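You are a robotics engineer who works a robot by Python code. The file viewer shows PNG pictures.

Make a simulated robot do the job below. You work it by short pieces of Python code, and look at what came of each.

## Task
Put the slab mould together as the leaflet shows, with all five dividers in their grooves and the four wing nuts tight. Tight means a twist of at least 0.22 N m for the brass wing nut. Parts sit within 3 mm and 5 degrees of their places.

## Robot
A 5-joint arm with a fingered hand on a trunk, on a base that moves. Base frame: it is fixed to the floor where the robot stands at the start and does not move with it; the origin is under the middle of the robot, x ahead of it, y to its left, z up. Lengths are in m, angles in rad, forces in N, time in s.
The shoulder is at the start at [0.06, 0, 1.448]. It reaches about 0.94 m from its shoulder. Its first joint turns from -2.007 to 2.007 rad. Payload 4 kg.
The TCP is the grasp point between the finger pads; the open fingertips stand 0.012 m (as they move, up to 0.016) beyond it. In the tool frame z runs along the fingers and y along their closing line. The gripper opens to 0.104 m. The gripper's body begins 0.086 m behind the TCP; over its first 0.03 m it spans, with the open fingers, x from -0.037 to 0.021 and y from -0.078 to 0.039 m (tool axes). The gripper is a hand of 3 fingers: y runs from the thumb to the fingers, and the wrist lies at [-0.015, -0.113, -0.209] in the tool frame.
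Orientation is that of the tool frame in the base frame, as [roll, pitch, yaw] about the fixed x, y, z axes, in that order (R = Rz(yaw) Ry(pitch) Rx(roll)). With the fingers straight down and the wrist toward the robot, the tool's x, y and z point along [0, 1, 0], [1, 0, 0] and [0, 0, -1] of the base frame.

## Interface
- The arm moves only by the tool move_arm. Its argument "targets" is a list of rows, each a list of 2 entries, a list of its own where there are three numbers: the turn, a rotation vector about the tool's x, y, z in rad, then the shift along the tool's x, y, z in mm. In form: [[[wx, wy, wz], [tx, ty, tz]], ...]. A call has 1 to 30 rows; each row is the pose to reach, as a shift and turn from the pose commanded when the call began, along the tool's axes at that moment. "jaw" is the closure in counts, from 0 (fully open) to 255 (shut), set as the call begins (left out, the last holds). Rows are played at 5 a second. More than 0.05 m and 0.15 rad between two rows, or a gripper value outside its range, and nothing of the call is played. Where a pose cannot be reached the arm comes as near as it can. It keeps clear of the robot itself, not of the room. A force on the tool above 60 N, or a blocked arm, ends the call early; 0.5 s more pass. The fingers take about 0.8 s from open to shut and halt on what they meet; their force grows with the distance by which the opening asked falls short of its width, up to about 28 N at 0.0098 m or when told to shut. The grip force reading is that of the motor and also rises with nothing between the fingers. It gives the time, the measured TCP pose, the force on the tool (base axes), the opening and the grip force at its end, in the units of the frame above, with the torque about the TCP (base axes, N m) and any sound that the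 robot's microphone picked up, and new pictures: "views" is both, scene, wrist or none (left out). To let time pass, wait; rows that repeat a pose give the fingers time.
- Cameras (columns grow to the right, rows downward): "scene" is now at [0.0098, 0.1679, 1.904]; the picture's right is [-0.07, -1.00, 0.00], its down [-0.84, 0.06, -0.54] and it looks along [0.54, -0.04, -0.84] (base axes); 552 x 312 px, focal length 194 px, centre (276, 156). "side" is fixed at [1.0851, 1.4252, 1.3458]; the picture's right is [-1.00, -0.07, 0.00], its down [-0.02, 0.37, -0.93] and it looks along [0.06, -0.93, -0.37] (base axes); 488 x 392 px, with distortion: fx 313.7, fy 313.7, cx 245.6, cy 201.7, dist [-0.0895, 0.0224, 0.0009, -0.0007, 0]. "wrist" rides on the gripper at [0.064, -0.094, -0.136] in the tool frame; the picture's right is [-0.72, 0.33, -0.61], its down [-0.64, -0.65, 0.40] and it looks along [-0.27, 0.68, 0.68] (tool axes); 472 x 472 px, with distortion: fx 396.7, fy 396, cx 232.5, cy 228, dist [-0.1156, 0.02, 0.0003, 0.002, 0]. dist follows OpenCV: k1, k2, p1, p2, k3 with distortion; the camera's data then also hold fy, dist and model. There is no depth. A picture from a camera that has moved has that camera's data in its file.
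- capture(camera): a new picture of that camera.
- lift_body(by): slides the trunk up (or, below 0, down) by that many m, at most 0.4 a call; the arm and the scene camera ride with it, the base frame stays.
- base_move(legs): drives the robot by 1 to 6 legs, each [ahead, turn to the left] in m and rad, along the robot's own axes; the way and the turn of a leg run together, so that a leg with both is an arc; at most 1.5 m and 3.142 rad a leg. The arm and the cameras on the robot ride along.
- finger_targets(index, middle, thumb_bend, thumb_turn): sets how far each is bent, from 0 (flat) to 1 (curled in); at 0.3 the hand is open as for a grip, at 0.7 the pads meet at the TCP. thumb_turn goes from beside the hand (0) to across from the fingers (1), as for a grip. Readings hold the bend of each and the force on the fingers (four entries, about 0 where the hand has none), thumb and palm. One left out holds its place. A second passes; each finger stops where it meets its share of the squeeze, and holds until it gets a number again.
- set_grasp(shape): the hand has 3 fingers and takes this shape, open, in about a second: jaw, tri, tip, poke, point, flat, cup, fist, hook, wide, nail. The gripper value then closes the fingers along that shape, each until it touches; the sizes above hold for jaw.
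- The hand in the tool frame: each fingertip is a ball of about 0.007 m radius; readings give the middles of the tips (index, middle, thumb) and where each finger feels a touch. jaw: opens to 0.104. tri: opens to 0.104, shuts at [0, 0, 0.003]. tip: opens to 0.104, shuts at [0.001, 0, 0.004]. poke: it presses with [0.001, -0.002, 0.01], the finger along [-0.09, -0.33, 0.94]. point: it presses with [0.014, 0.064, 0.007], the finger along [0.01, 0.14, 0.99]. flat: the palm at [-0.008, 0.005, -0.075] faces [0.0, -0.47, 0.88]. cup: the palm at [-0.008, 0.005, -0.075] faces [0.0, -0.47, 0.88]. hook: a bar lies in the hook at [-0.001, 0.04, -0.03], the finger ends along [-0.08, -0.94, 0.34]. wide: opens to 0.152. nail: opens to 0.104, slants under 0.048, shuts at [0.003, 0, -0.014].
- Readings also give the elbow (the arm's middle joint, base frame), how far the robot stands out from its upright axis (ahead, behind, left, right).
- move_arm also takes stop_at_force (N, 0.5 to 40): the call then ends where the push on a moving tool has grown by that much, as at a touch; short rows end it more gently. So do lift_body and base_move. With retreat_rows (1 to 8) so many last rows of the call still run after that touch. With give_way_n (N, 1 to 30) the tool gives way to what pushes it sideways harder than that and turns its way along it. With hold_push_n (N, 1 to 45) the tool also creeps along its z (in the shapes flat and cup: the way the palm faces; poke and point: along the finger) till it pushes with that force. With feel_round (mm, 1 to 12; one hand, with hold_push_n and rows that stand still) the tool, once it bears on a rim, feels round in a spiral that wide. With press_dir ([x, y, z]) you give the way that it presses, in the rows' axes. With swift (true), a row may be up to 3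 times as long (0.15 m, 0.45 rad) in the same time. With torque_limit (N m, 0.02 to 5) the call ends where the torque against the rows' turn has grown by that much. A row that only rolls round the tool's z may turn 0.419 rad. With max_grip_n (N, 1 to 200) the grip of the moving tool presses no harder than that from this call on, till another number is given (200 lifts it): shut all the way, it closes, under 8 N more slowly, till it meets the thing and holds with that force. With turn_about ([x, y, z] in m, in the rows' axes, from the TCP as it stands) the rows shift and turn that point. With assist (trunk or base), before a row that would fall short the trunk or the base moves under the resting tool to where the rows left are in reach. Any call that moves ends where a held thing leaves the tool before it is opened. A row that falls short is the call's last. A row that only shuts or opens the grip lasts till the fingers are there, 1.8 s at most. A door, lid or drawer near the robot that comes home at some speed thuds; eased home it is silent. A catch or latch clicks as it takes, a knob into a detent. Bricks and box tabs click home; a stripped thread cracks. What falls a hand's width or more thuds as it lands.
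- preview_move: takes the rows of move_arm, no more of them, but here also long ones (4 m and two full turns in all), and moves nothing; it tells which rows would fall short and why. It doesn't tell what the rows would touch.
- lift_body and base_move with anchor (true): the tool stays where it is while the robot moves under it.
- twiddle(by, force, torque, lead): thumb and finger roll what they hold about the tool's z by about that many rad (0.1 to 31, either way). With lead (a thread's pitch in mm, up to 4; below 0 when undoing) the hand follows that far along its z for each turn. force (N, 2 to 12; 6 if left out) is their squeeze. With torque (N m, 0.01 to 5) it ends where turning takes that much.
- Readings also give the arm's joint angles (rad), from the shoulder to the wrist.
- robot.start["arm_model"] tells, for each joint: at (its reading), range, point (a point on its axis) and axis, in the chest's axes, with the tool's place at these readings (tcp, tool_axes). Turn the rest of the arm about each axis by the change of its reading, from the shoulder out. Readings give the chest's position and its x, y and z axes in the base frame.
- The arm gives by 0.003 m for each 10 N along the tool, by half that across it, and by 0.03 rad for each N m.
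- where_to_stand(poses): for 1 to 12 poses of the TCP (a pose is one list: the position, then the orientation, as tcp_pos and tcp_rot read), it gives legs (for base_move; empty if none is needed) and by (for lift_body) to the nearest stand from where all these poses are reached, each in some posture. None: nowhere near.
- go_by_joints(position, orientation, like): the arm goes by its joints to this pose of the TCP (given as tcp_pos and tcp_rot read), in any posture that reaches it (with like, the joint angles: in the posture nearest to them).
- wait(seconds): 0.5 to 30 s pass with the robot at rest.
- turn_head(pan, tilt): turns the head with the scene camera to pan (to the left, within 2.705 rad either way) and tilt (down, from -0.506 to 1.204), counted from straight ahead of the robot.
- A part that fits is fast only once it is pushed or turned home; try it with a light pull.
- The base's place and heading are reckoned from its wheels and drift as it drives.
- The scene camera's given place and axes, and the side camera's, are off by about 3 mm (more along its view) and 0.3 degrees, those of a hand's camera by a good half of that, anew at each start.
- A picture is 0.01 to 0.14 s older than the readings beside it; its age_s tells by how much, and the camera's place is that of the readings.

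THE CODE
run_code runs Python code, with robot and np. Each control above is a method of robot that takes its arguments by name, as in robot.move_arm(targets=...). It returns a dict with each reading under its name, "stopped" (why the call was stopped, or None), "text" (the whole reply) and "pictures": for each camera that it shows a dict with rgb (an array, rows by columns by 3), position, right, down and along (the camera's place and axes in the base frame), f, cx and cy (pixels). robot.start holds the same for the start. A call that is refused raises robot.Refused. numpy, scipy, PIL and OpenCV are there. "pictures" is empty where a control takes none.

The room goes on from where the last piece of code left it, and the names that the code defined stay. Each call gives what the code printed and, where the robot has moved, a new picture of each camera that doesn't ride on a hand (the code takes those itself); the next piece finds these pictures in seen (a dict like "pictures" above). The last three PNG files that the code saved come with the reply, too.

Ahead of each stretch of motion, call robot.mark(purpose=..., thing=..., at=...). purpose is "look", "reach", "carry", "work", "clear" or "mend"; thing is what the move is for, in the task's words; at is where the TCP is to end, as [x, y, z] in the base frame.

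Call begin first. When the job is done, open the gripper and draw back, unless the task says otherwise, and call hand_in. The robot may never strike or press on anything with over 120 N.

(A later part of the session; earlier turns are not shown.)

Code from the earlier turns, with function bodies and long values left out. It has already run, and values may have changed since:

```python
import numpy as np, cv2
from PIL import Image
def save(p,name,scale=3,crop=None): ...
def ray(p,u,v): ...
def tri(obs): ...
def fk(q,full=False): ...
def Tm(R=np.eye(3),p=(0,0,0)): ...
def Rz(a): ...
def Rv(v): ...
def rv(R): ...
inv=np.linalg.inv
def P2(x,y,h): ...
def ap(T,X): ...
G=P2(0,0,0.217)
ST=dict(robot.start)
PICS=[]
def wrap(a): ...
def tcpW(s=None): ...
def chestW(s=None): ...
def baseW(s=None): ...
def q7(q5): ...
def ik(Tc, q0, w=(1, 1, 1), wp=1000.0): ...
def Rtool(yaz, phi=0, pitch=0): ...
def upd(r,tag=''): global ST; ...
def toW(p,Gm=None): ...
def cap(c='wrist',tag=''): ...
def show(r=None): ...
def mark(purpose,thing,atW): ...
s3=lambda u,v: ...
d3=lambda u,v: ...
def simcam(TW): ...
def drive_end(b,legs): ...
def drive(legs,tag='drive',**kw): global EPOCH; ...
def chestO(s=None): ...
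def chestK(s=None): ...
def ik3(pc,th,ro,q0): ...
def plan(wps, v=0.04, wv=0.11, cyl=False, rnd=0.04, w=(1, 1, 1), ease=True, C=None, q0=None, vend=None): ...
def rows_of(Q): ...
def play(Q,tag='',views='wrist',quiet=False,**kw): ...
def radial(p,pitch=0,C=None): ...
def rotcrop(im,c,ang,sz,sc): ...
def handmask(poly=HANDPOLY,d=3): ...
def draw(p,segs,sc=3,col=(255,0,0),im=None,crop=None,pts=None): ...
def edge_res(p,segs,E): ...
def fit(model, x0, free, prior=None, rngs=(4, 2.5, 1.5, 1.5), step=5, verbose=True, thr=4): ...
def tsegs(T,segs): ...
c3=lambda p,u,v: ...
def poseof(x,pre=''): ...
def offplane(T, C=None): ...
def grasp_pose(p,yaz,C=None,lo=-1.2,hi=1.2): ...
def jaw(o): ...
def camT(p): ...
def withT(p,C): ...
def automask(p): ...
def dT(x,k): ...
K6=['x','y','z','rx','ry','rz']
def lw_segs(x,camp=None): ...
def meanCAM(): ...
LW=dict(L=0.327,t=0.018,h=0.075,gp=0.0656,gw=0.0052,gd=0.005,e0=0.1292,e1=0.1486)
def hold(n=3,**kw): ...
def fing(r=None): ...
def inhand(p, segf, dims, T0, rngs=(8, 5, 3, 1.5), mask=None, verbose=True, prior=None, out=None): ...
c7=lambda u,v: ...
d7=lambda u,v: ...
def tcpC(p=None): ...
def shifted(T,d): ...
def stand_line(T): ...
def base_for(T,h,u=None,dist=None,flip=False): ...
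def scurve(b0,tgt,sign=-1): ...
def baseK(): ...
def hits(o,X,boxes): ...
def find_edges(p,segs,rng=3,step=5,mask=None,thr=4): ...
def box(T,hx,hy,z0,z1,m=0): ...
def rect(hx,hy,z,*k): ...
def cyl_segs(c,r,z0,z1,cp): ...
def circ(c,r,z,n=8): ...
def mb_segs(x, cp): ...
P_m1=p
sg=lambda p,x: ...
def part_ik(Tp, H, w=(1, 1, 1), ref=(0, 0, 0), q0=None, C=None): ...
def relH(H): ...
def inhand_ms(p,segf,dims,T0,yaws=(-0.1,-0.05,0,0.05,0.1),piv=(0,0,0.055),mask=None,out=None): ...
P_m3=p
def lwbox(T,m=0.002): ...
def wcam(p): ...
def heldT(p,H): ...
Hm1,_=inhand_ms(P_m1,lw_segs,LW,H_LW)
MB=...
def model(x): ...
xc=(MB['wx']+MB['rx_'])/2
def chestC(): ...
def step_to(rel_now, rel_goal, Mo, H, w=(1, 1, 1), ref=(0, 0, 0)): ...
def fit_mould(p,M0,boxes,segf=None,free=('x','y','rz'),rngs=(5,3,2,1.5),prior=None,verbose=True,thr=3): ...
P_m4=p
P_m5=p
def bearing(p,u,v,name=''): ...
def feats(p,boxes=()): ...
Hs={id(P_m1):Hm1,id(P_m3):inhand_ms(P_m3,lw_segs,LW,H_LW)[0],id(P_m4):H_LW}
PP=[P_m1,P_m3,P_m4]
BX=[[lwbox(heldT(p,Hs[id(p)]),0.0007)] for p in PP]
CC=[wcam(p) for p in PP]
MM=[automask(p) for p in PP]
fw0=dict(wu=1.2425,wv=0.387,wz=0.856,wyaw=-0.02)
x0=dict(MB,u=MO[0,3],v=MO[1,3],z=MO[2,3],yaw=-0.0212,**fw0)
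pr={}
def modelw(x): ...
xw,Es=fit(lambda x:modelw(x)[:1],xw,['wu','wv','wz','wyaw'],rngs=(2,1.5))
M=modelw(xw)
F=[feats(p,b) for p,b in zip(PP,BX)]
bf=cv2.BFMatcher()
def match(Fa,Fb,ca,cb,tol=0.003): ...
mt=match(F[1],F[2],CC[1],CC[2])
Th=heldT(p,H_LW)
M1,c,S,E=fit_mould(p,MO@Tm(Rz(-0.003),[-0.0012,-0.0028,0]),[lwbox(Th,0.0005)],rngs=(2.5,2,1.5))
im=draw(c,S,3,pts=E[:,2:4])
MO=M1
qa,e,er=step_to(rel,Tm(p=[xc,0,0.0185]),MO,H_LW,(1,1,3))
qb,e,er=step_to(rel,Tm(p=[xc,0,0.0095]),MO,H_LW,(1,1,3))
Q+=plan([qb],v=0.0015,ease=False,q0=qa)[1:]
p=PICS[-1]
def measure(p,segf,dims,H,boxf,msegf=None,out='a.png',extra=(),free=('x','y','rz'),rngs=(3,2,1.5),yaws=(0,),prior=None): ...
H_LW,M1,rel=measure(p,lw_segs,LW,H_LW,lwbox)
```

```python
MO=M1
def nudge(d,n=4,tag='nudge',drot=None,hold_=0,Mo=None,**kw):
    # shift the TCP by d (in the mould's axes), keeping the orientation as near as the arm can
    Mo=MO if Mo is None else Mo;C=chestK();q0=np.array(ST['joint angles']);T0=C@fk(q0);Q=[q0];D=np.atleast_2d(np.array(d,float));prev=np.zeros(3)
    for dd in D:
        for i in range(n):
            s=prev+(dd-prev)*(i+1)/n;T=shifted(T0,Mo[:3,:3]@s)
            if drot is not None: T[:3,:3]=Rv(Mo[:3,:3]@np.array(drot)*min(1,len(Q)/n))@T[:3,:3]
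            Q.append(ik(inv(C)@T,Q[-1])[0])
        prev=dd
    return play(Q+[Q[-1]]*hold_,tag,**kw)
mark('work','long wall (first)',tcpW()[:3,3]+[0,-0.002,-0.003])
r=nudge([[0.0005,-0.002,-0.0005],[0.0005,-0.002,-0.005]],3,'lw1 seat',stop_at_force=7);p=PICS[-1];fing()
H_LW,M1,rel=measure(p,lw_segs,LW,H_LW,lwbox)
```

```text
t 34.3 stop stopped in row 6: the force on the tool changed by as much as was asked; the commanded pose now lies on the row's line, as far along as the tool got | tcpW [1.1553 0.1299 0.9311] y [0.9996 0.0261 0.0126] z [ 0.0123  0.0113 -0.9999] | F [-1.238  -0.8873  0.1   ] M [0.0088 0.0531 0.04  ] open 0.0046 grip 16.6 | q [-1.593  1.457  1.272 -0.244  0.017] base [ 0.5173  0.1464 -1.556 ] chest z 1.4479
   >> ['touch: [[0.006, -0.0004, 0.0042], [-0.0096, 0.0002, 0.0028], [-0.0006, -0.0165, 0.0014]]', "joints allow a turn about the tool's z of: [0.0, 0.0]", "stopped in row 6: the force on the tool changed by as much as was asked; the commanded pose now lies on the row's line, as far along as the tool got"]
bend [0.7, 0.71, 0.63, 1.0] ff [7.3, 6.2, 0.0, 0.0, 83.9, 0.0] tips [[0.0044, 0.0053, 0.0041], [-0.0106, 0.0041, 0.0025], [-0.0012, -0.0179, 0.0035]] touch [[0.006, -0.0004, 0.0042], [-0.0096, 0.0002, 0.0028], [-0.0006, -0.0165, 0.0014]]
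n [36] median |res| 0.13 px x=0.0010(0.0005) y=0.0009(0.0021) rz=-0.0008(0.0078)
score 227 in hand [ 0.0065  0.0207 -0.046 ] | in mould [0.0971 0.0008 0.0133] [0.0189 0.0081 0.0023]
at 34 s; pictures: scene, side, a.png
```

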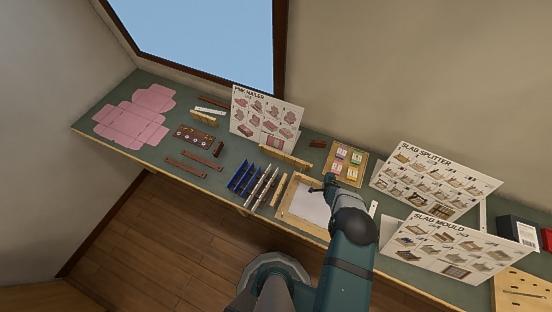

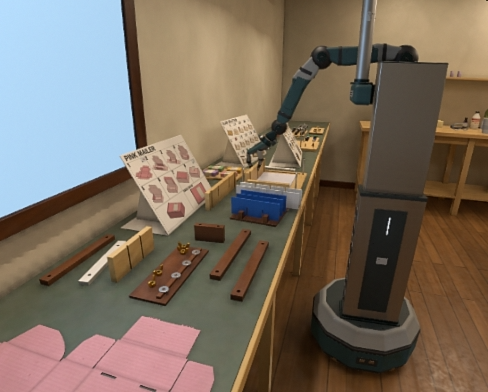

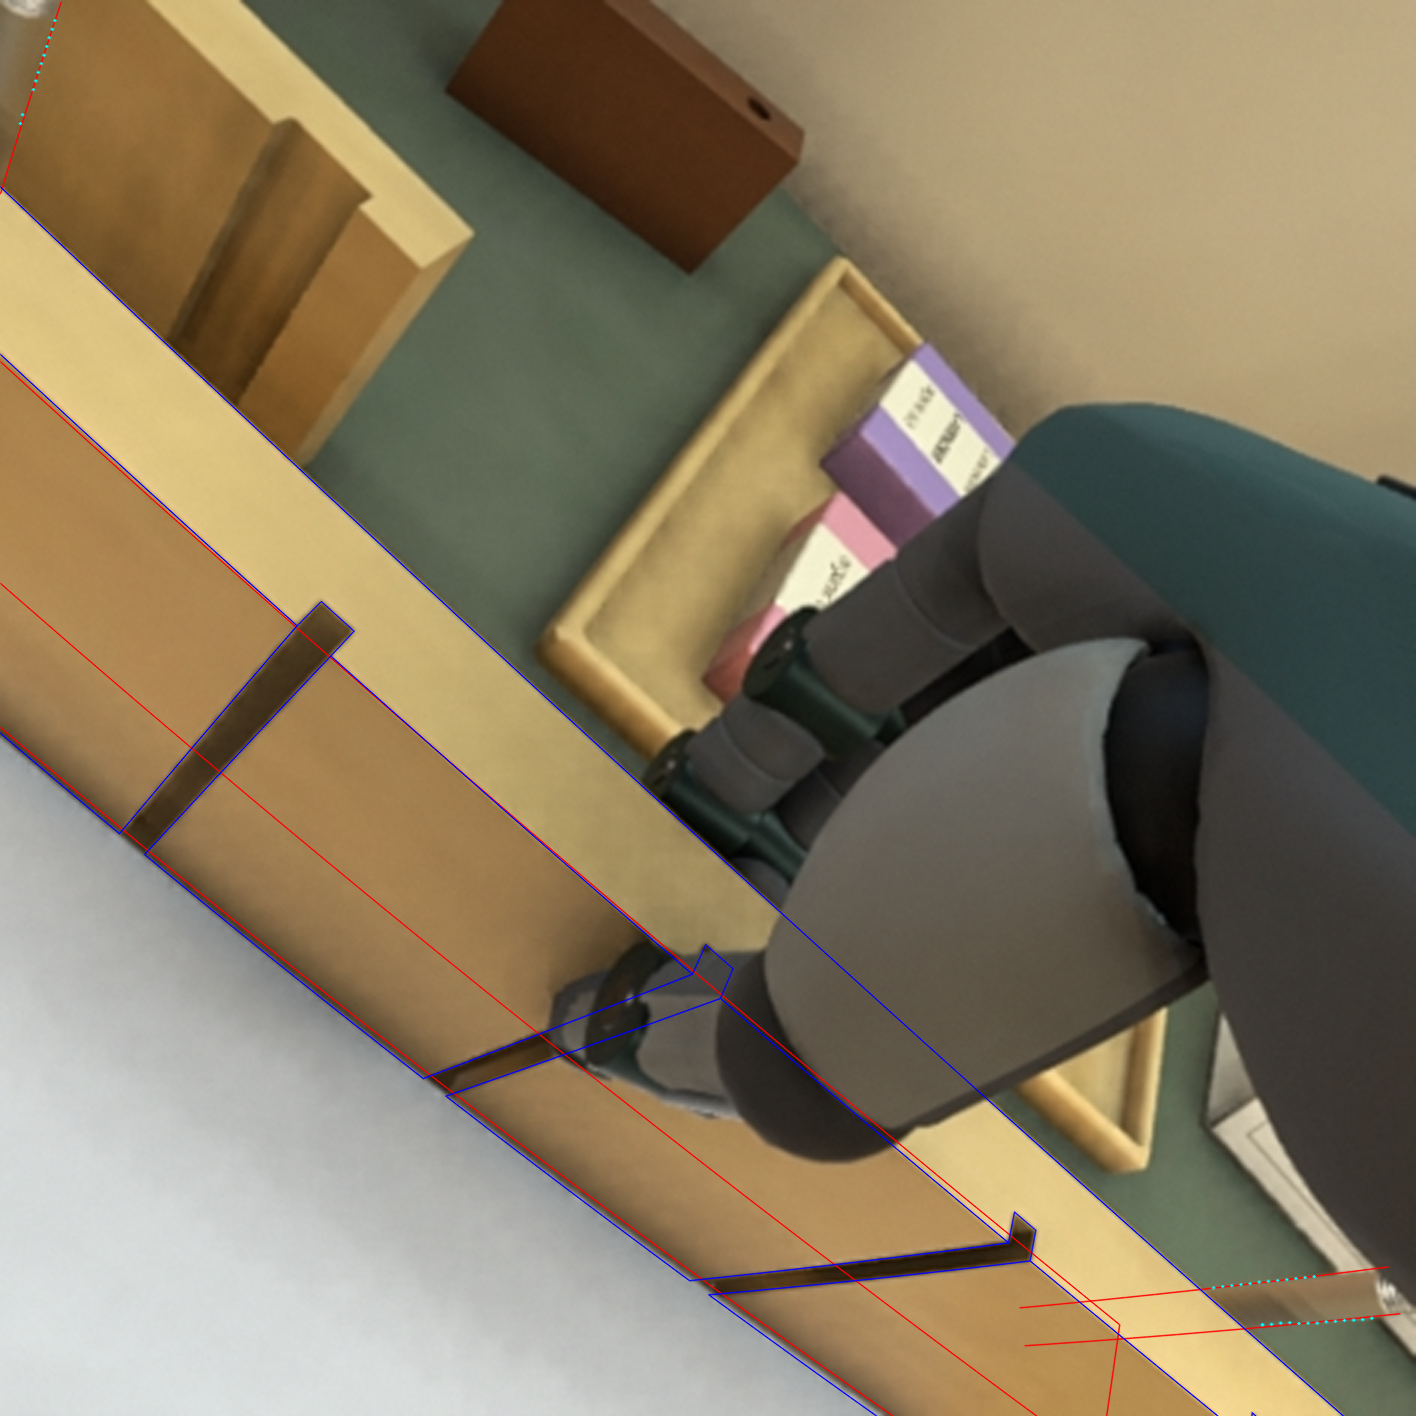

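```python
def lw_top(x): 
    out=[]
    for s in lw_segs(x):
        if s[0][2]==0 and s[1][2]==0: continue
        a=list(s[0]);a[2]=max(a[2],0.008);out.append((a,)+tuple(s[1:]))
    return out
for P in [P_m5]+[q for q in PICS if q['tag'] in('lw1 in','lw1 seat')]:
    H=inhand(P,lw_top,LW,inhand_ms(P,lw_segs,LW,H_LW,yaws=(0,))[0],rngs=(2,1.5));Th=heldT(P,H);rel=inv(MO)@Th;print(P['tag'],relH(H),rel[:3,3],rv(rel[:3,:3]),ap(rel,[[0,.16,0],[0,-.16,0]]).ravel())
im=rotcrop(p['rgb'],(150,350),37,(1900,500),4.5);Image.fromarray(im).save('a.png')
s=cap('scene');d=cap('side')
A=cv2.resize(s['rgb'][150:250,265:375],None,fx=8,fy=8,interpolation=cv2.INTER_LANCZOS4);B=cv2.resize(d['rgb'][120:220,210:320],None,fx=8,fy=8,interpolation=cv2.INTER_LANCZOS4)
Image.fromarray(np.hstack([A,B])).save('b.png')
```

```text
n [222] median |res| 0.06 px x=0.0004(0.0002) y=-0.0002(0.0001) z=-0.0000(0.0001) rx=-0.0024(0.0018) ry=-0.0048(0.0020) rz=-0.0018(0.0014)
 [-0.0117  0.0045 -0.0446] [0.0975 0.0027 0.0222] [0.0048 0.0025 0.0009] [ 0.0974  0.1627  0.023   0.0977 -0.1573  0.0215]
n [225] median |res| 0.06 px x=0.0005(0.0002) y=-0.0003(0.0001) z=-0.0003(0.0001) rx=-0.0058(0.0019) ry=-0.0039(0.0021) rz=-0.0050(0.0015)
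lw1 in [ 0.0038  0.0154 -0.0466] [0.0986 0.0018 0.0136] [0.0174 0.0018 0.0008] [ 0.0984  0.1618  0.0164  0.0987 -0.1581  0.0108]
n [225] median |res| 0.06 px x=0.0003(0.0002) y=-0.0002(0.0001) z=-0.0002(0.0001) rx=-0.0035(0.0019) ry=-0.0017(0.0021) rz=-0.0031(0.0015)
lw1 seat [ 0.0029  0.019  -0.0491] [0.0984 0.0014 0.0131] [ 0.0153  0.0064 -0.0016] [ 0.0986  0.1613  0.0155  0.0981 -0.1586  0.0106]
at 34 s; pictures: a.png, b.png
```

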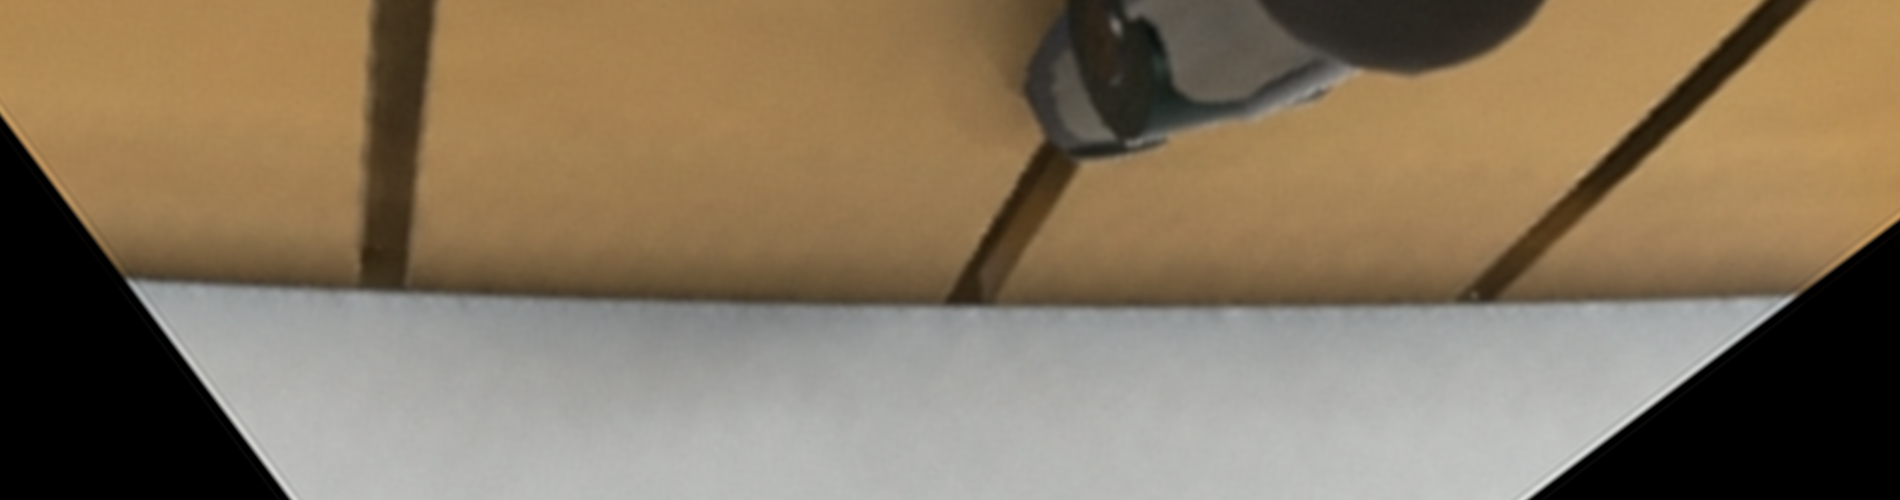

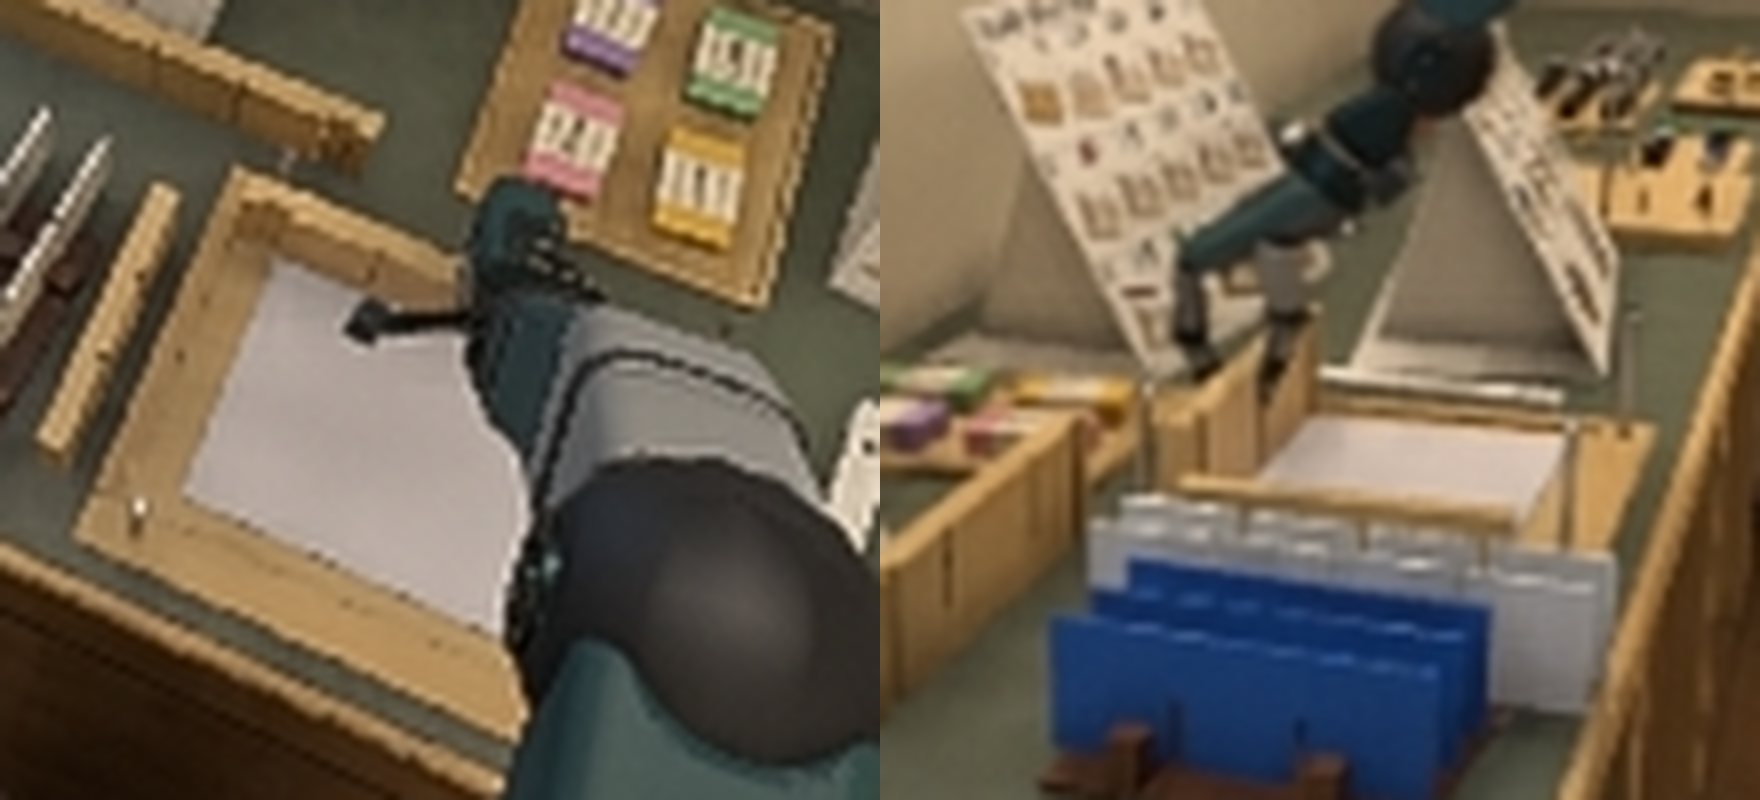

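```python
H_LW=H
def meanF(r): 
    return G[:3,:3]@np.array(r.get('mean force',r['wrist_force']))
r=nudge([[0,-0.0025,0.0003],[0,-0.0025,-0.0025]],3,'lw1 seat2',hold_=3);p=PICS[-1];fing();print(meanF(r))
H_LW,M1,rel=measure(p,lw_top,LW,H_LW,lambda T,m:box(T,0.009,0.1635,0.008,0.075,m));print(ap(rel,[[0,.16,0],[0,-.16,0]]))
```

```text
t 36.1 stop None | tcpW [1.1565 0.1277 0.9295] y [0.9995 0.0261 0.0156] z [ 0.0154  0.0064 -0.9999] | F [-0.3083  3.7209  0.2   ] M [-0.0281  0.0348  0.07  ] open 0.0046 grip 16.0 | q [-1.588  1.463  1.264 -0.244  0.012] base [ 0.5173  0.1464 -1.556 ] chest z 1.4486
   >> ['mean force: [0.01, 3.67, -0.17]', 'touch: [[0.006, 0.0008, 0.0048], [-0.0105, 0.0001, 0.0032], [0.001, -0.0165, 0.0022]]', "joints allow a turn about the tool's z of: [0.0, 0.0]"]
bend [0.7, 0.71, 0.63, 1.0] ff [7.1, 6.3, 0.0, 0.0, 81.9, 0.0] tips [[0.0064, 0.0052, 0.0041], [-0.0106, 0.0041, 0.0025], [0.0008, -0.0174, 0.0033]] touch [[0.006, 0.0008, 0.0048], [-0.0105, 0.0001, 0.0032], [0.001, -0.0165, 0.0022]]
[-0.7804  3.5861 -0.17  ]
n [143] median |res| 0.05 px x=0.0007(0.0000) y=0.0013(0.0002) rz=-0.0007(0.0005)
score 210 in hand [-0.0051  0.0368 -0.0464] | in mould [ 0.0983 -0.0017  0.012 ] [0.0022 0.0227 0.0007]
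[[ 0.0982  0.1582  0.0123]
 [ 0.0984 -0.1617  0.0116]]
at 36 s; pictures: scene, side, a.png
```

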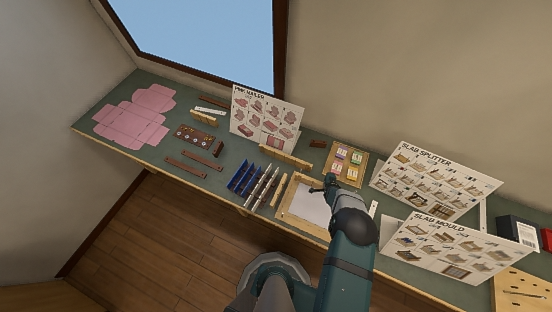

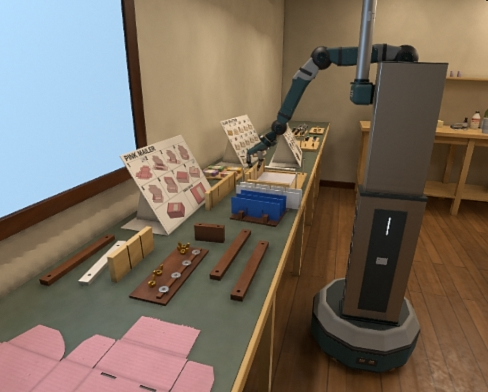

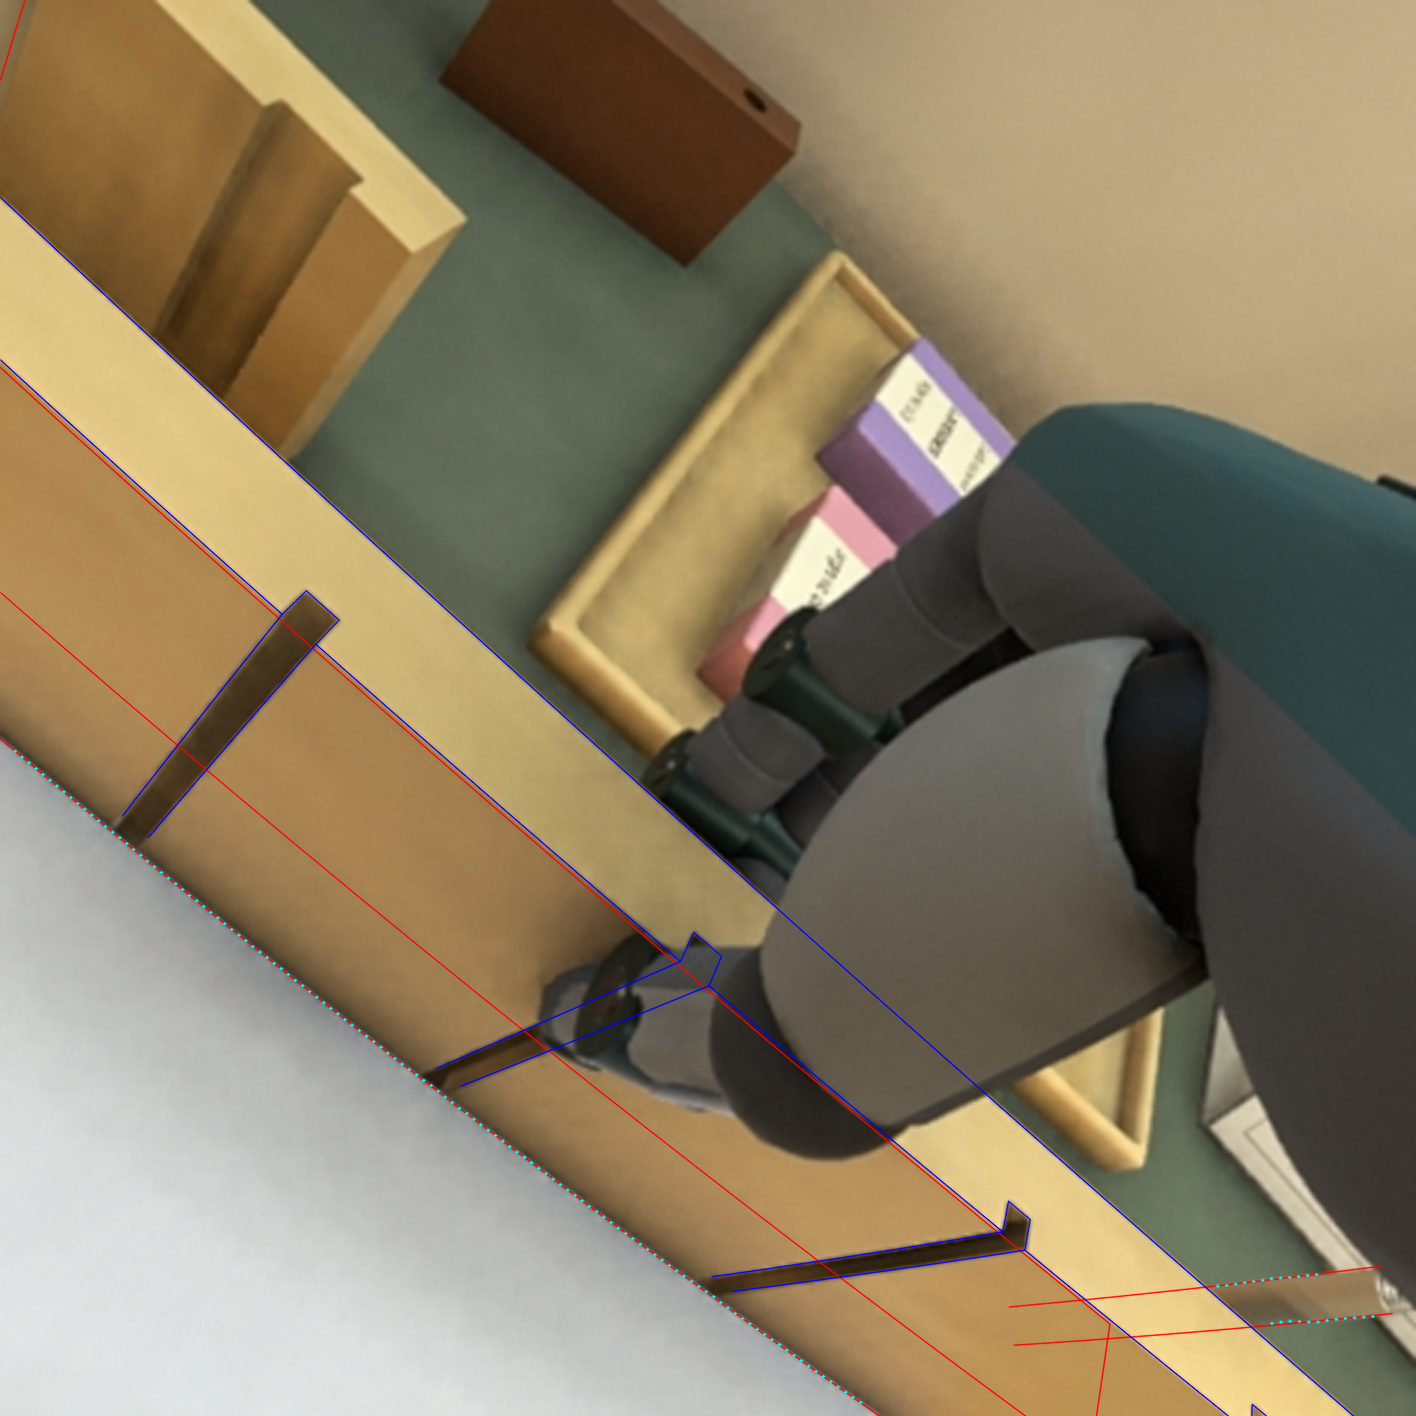

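```python
MO=M1
mark('clear','long wall (first)',tcpW()[:3,3]+[0,0,0.1])
r=nudge([0,0.0008,0],1,'lw1 open',hold_=4,jaw=jaw(0.032));p=PICS[-1];fing();print(meanF(r))
lwbox2=lambda T,m:box(T,0.009,0.1635,0.008,0.075,m)
H_LW,M1,rel=measure(p,lw_top,LW,H_LW,lwbox2);print(ap(rel,[[0,.16,0],[0,-.16,0]]))
```

```text
t 38.4 stop None | tcpW [1.1554 0.1269 0.9283] y [0.9996 0.0241 0.0126] z [ 0.0124  0.0083 -0.9999] | F [-1.258   0.1323 -0.3   ] M [-0.026  0.025 -0.04 ] open 0.0332 grip 0.1 | q [-1.588  1.466  1.262 -0.246  0.014] base [ 0.5173  0.1464 -1.556 ] chest z 1.4486
   >> ['mean force: [0.36, 0.76, 0.71]', 'touch: [-, -, [-0.002, -0.0189, 0.0031]]', "joints allow a turn about the tool's z of: [0.0, 0.0]"]
bend [0.58, 0.58, 0.57, 1.0] ff [0.1, 0.0, 0.0, 0.0, 1.2, 0.1] tips [[0.0061, 0.023, 0.0036], [-0.0113, 0.0227, 0.0044], [-0.0005, -0.0262, 0.0026]] touch [None, None, [-0.002, -0.0189, 0.0031]]
[0.1879 0.8197 0.71  ]
n [125] median |res| 0.04 px x=0.0008(0.0000) y=0.0007(0.0002) rz=-0.0004(0.0005)
score 230 in hand [-0.0077  0.0708 -0.0454] | in mould [ 0.0981 -0.002   0.0121] [ 0.0013  0.0572 -0.0001]
[[ 0.0982  0.158   0.0124]
 [ 0.0981 -0.162   0.0119]]
at 38 s; pictures: scene, side, a.png
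```

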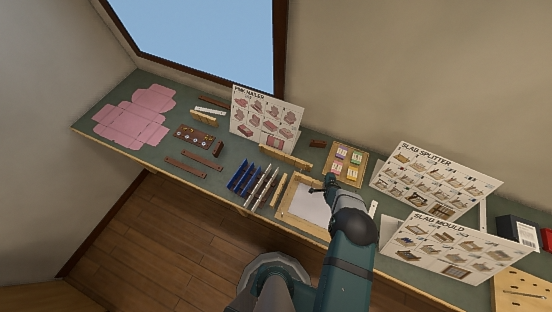

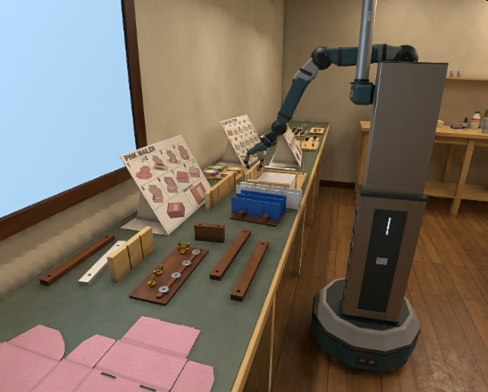

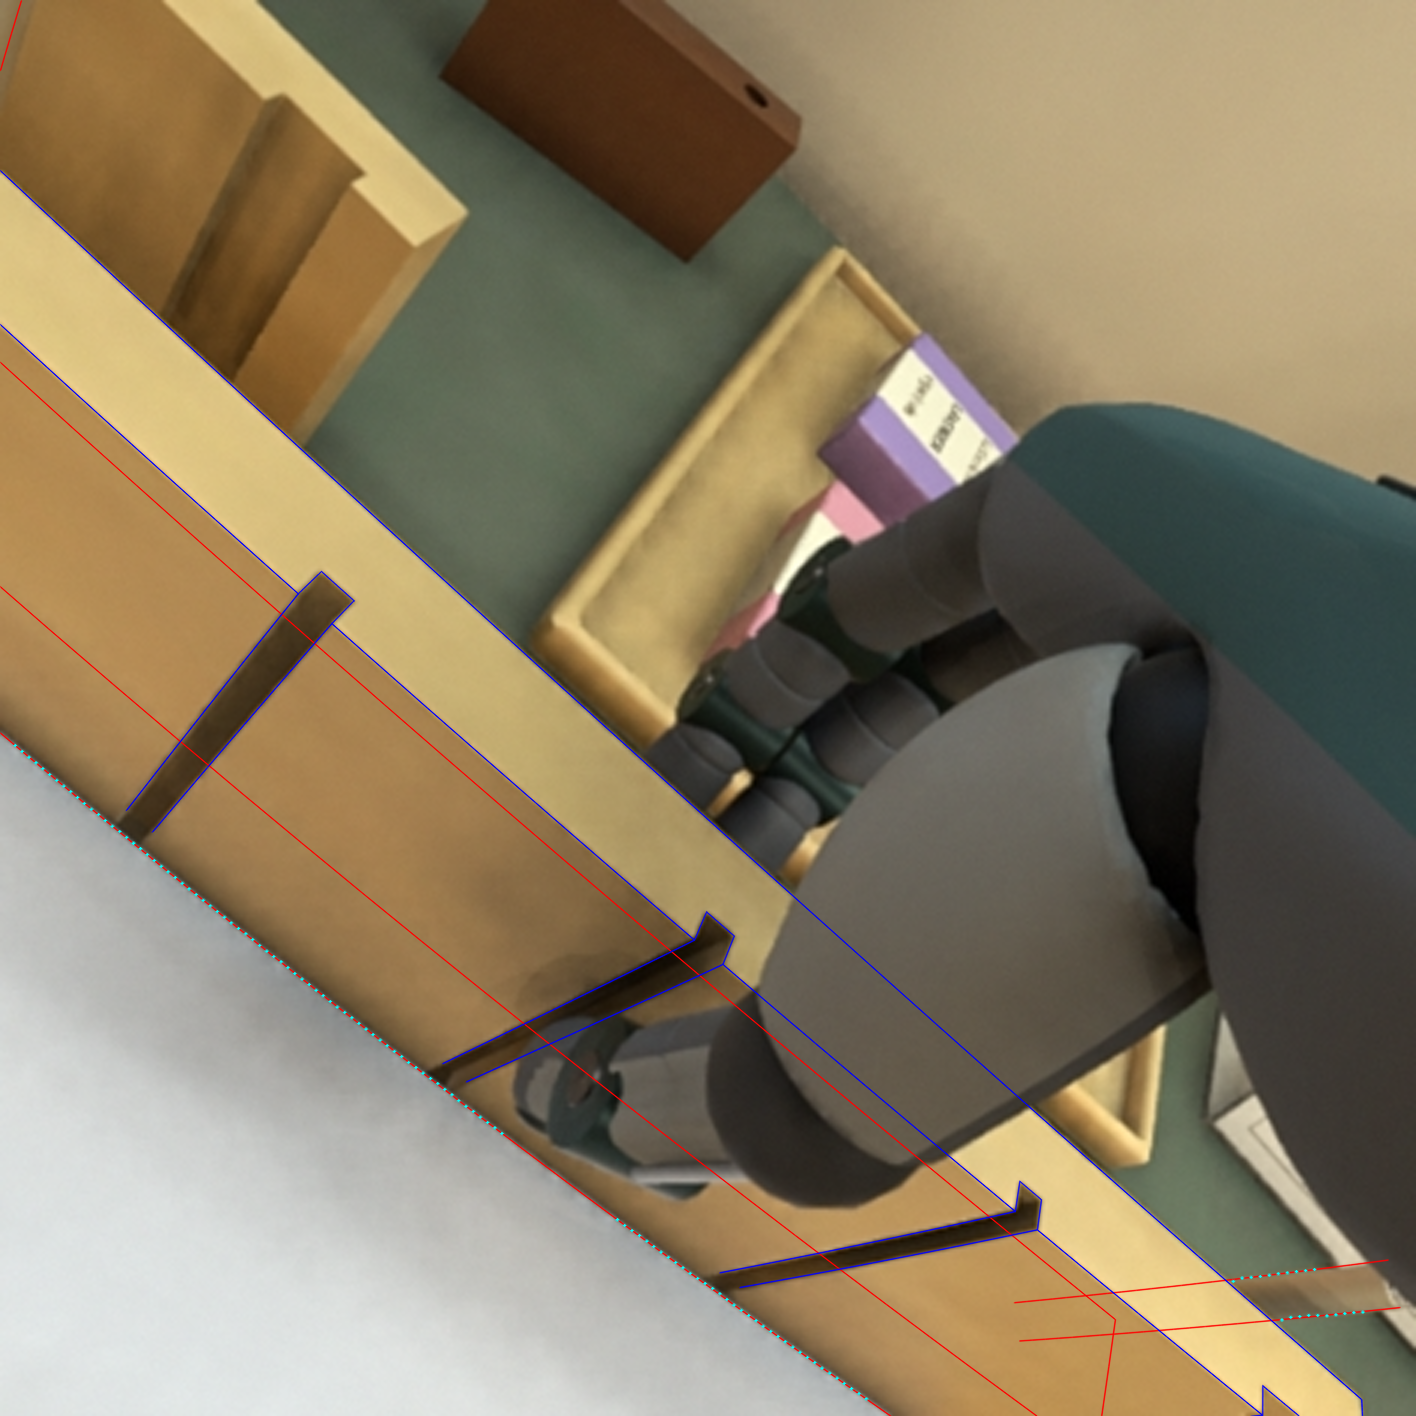

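```python
print(ap(H_LW,[0,0,.055]))
MO=M1
T=tcpW();Q=plan([shifted(T,[-0.004,0,0.003]),shifted(T,[-0.005,0,0.05]),shifted(T,[-0.03,0,0.13])],v=0.03,rnd=0.02);Q=[Q[0]]+Q
r=play(Q,'lw1 clear',jaw=jaw(0.06));p=PICS[-1];fing()
P_a=p;c=wcam(p);Tw=MO@Tm(p=[0.0983,-0.0017,0.0116])
im=draw(c,tsegs(MO,mb_segs(MB,ap(inv(MO),c['position']))),3);im=draw(c,tsegs(Tw,lw_top(LW)),3,(0,0,255),im);Image.fromarray(im).save('a.png')
```

```text
[-0.0001 -0.0046  0.0027]
t 40.9 stop None | tcpW [1.1268 0.1257 1.0597] y [0.9996 0.0271 0.0126] z [ 0.0123  0.0093 -0.9999] | F [-0.2384  0.1522  0.6   ] M [-0.0314  0.0033 -0.02  ] open 0.0588 grip 0.2 | q [-1.59   1.068  1.67  -0.258  0.016] base [ 0.5173  0.1464 -1.556 ] chest z 1.4479
   >> ["joints allow a turn about the tool's z of: [0.0, 0.0]"]
bend [0.47, 0.47, 0.48, 1.0] ff [0.0, 0.0, 0.0, 0.0, 0.0, 0.0] tips [[0.0049, 0.0369, 0.0037], [-0.0106, 0.0373, 0.004], [-0.0003, -0.0378, 0.0032]] touch None
at 41 s; pictures: scene, side, a.png
```

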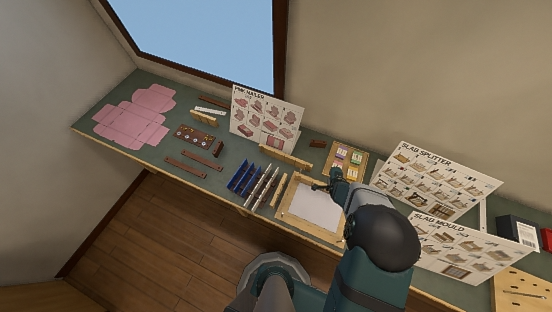

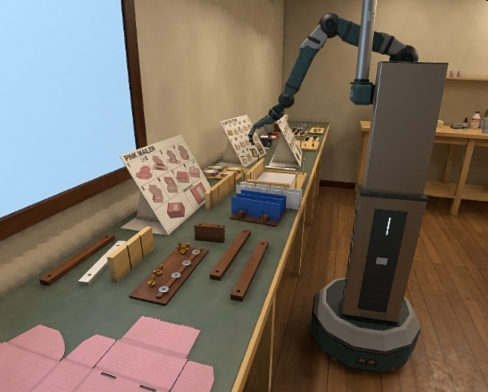

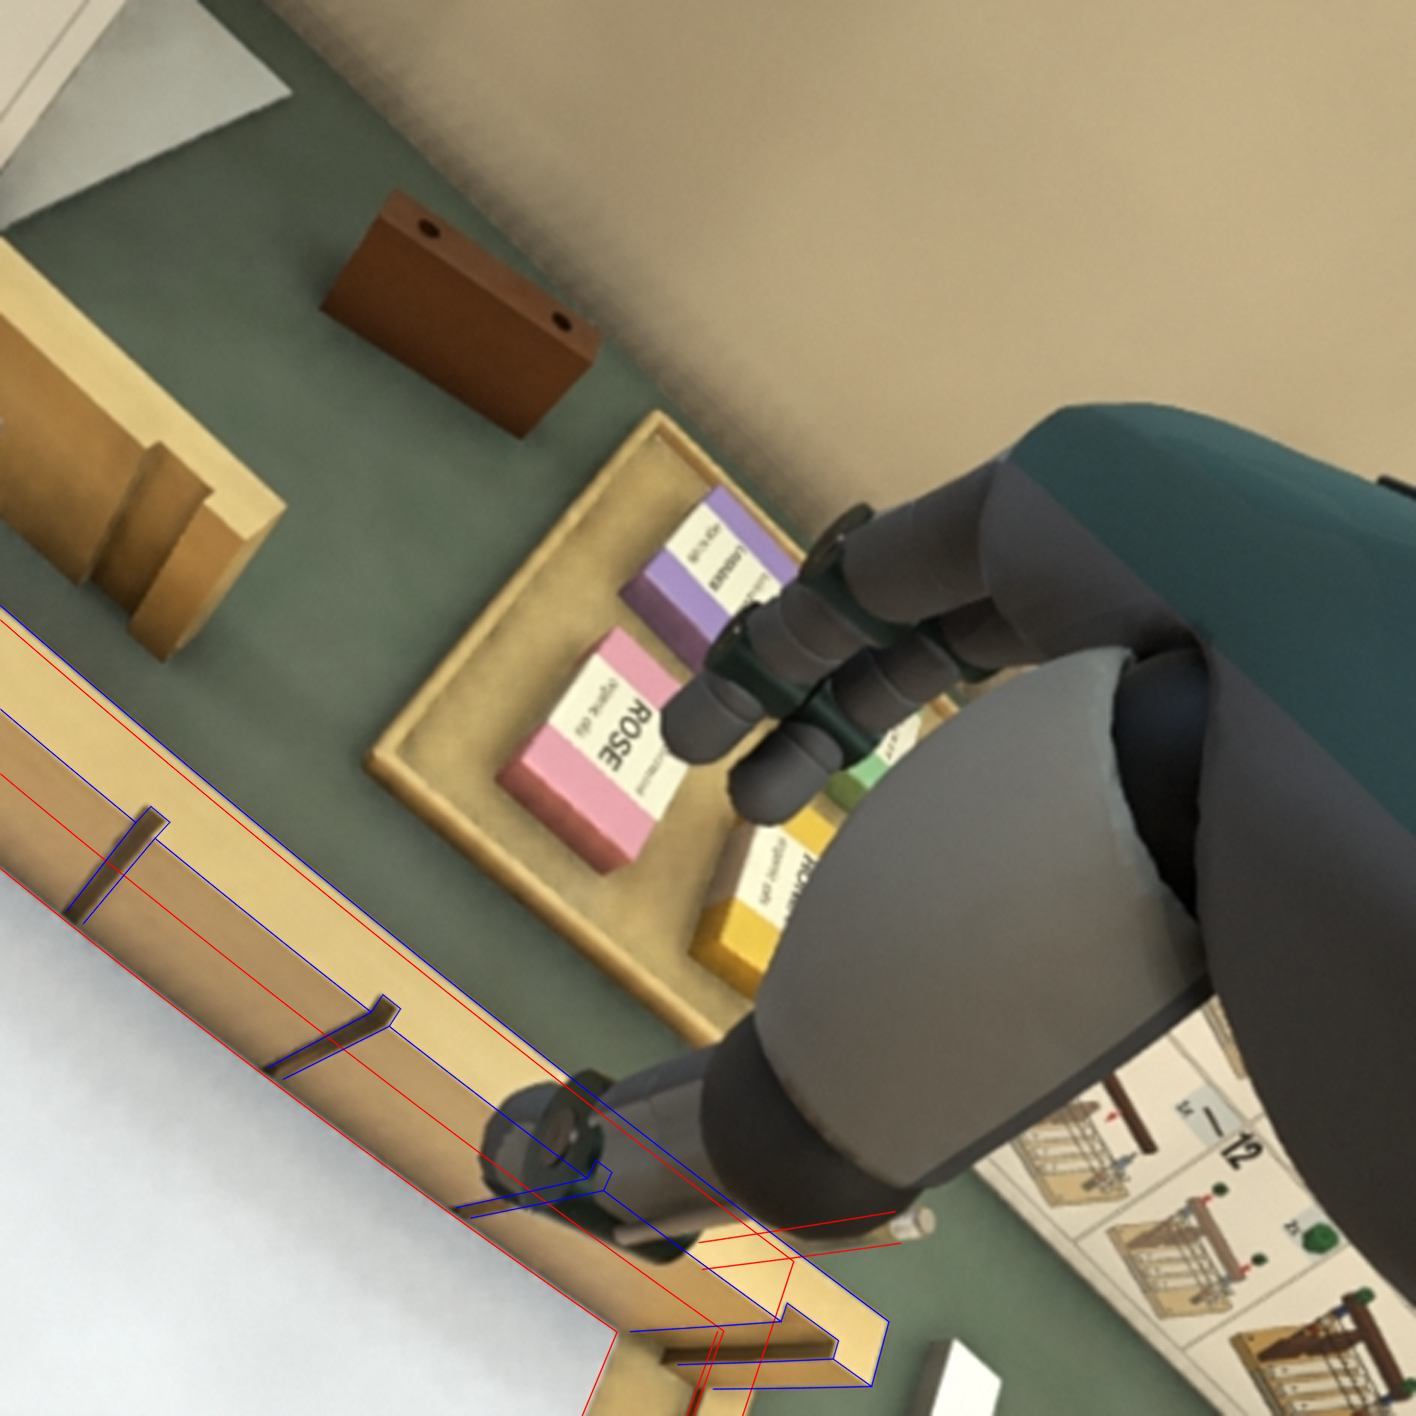

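```python
Sx=[q for q in PICS if q['cam']=='scene'][-1];s=cap('scene');print('head cam in chest',ap(inv(chestO()),s['position']))
c=wcam(P_a);mk=automask(P_a)
def model(x):
    M=MO@dT(x,'m');Tw=M@Tm(Rz(x['wyaw']),[x['wx_'],x['wy_'],x['wz_']]);d=dict(MB,ry_=x['ry_'],by=x['by'],sy=x['sy'])
    return [(c,tsegs(M,mb_segs(d,ap(inv(M),c['position']))),(mk,[lwbox2(Tw,0.0003)])),(c,tsegs(Tw,lw_top(LW)),mk)]
x0=dict(wyaw=0,wx_=0.0983,wy_=-0.0017,wz_=0.0116,ry_=MB['ry_'],by=MB['by'],sy=MB['sy'],**{'m'+k:0 for k in K6})
pr={'m'+k:(0,0.002) for k in K6};pr.update(wx_=(0.0983,0.0004),wyaw=(0,0.002),wz_=(0.0112,0.0007),wy_=(-0.001,0.002),ry_=(0.165,0.002),by=(0.182,0.002),sy=(0.145,0.002))
x,Es=fit(model,x0,list(pr),pr,rngs=(2.5,2,1.5),step=3,thr=3);MO=MO@dT(x,'m');MO[:3,:3]=Rz(rv(MO[:3,:3])[2]);print(MO[:3,3],rv(MO[:3,:3]))
FW=Tm(Rz(-0.039),[1.2405,0.386,0.859])
def grasp_on(Tpart,pt,phi,side=0): return Tm(Rtool(rv(Tpart[:3,:3])[2]+side,phi),ap(Tpart,pt))
Tg=grasp_on(FW,[0.001,0.009,0.058],0.18);tgt,dist,al=base_for(Tg,baseK()[2],u=baseK()[0]);print(tgt,dist,al,baseK())
Cn=P2(*tgt);Cn[2,3]=1.32;q,e,er=ik(inv(Cn)@Tg,[-1.7,1.4,0,1.,0,0,0.3]);print(q,e,er)
Hh=inv(Tg)@FW;Tp=MO@Tm(Rz(np.pi),[-xc,0,0.012])@inv(Hh);t2,dist,al=base_for(Tp,baseK()[2],u=baseK()[0],flip=True);print(t2,dist,al)
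Cn=P2(*t2);Cn[2,3]=1.32
for dz in(0,0.18): q2,e,er=ik(inv(Cn)@shifted(Tp,[0,0,dz]),[-1.7,1.2,0,1.,0,1.5,-2.8]);print(q2,e,er)
q0=np.array(ST['joint angles'])
for qq in(q,q2):
    print(robot.preview_move(targets=rows_of([q0]+[q0+(qq-q0)*t for t in np.linspace(0.05,1,20)]))['text'])
```

```text
head cam in chest [-0.0833  0.232   0.4491]
n [104, 273] median |res| 0.06 px mx=-0.0002(0.0002) my=-0.0005(0.0004) mz=0.0009(0.0006) mrx=0.0008(0.0013) mry=-0.0016(0.0016) mrz=0.0012(0.0008) wx_=0.0981(0.0002) wyaw=-0.0001(0.0008) wz_=0.0110(0.0006) wy_=-0.0004(0.0004) ry_=0.1652(0.0004) by=0.1827(0.0004) sy=0.1434(0.0004)
[1.0515 0.1306 0.8594] [ 0.      0.     -0.0209]
[ 0.5207  0.2881 -1.55  ] 0.6160571726056139 0.19425139624516854 [ 0.5207  0.1459 -1.55  ]
[-1.7445  1.3844  0.      0.9781  0.      0.1122  0.2937] 9.615152921993551e-11 [ 0.      0.0001 -0.0001]
[ 0.5207  0.1163 -1.55  ] 0.5570460808186057 0.21233894481459248
[-1.7624  1.202   0.      1.3542  0.      1.2522 -2.848 ] 2.0931191607726432e-10 [-0.     -0.0001  0.0001]
[-1.7624  0.8114  0.      1.5081  0.      1.489  -2.848 ] 2.0931236706520373e-10 [-0.     -0.0001  0.0001]
every row is in reach
fingertips at the last pose, as now bent (base frame): [[1.304, -0.022, 1.04], [1.3, -0.039, 1.037], [1.23, -0.009, 1.04]]
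every row is in reach
fingertips at the last pose, as now bent (base frame): [[0.925, -0.051, 1.234], [0.929, -0.035, 1.231], [0.999, -0.063, 1.233]]
at 41 s; pictures: scene, side
```

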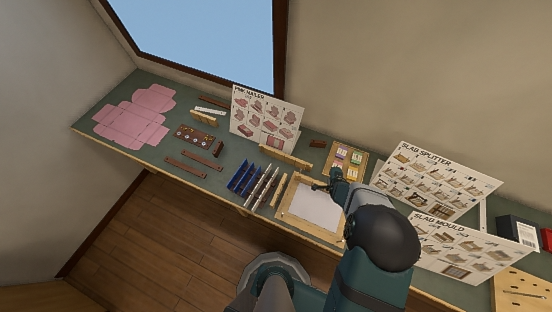

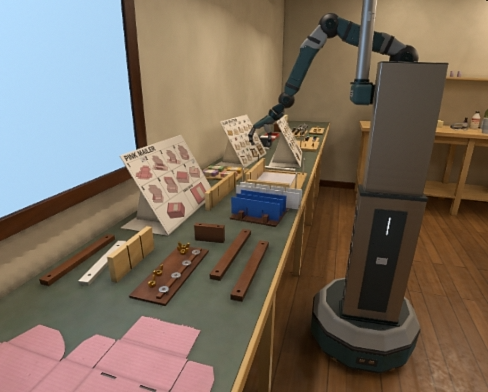

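```python
MB.update(sy=0.1440,hf=0.011,ry_=0.1652,by=0.1826)
mark('reach','long wall (second)',Tg[:3,3])
r=upd(robot.lift_body(by=-0.145,anchor=True),'trunk');show(r)
d=(np.array(tgt[:2])-baseK()[:2])@np.array([np.cos(baseK()[2]),np.sin(baseK()[2])]);print(d)
r=drive([[d,0]],'to lw2');print(baseK(),tgt)
p=cap();P_b=p;c=wcam(p);mk=automask(p)
x,Es=fit(lambda x:[(c,tsegs(poseof(x),lw_segs(LW)),mk)],dict(u=1.2405,v=0.386,z=0.859,yaw=-0.039),['u','v','z','yaw'],rngs=(8,5,3,1.5))
im=draw(c,tsegs(poseof(x),lw_segs(LW)),3,pts=Es[0][:,2:4]);im=draw(c,tsegs(MO,mb_segs(MB,ap(inv(MO),c['position']))),3,(0,0,255),im);Image.fromarray(im).save('a.png')
```

```text
t 43.7 stop None | tcpW [1.1271 0.126  1.0595] y [0.9996 0.0251 0.0126] z [ 0.0124  0.0093 -0.9999] | F [-0.0977 -0.0215  0.4   ] M [-0.0271 -0.0162 -0.02  ] open 0.0588 grip 0.0 | q [-1.59   0.724  1.798 -0.038  0.016] base [ 0.5173  0.1464 -1.556 ] chest z 1.3038
-0.14060849349755664
t 45.3 stop None | tcpW [1.1264 0.2672 1.058 ] y [0.9995 0.0281 0.0116] z [ 0.0114  0.0083 -0.9999] | F [-0.4206  1.4433  0.6   ] M [ 0.0152  0.0238 -0.03  ] open 0.0588 grip 0.0 | q [-1.59   0.724  1.798 -0.04   0.016] base [ 0.5197  0.2867 -1.545 ] chest z 1.3024
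[ 0.5206  0.2868 -1.549 ] [ 0.5207  0.2881 -1.55  ]
n [203] median |res| 0.14 px u=1.2422(0.0002) v=0.3842(0.0001) z=0.8571(0.0002) yaw=-0.0355(0.0007)
at 45 s; pictures: scene, side, a.png
```

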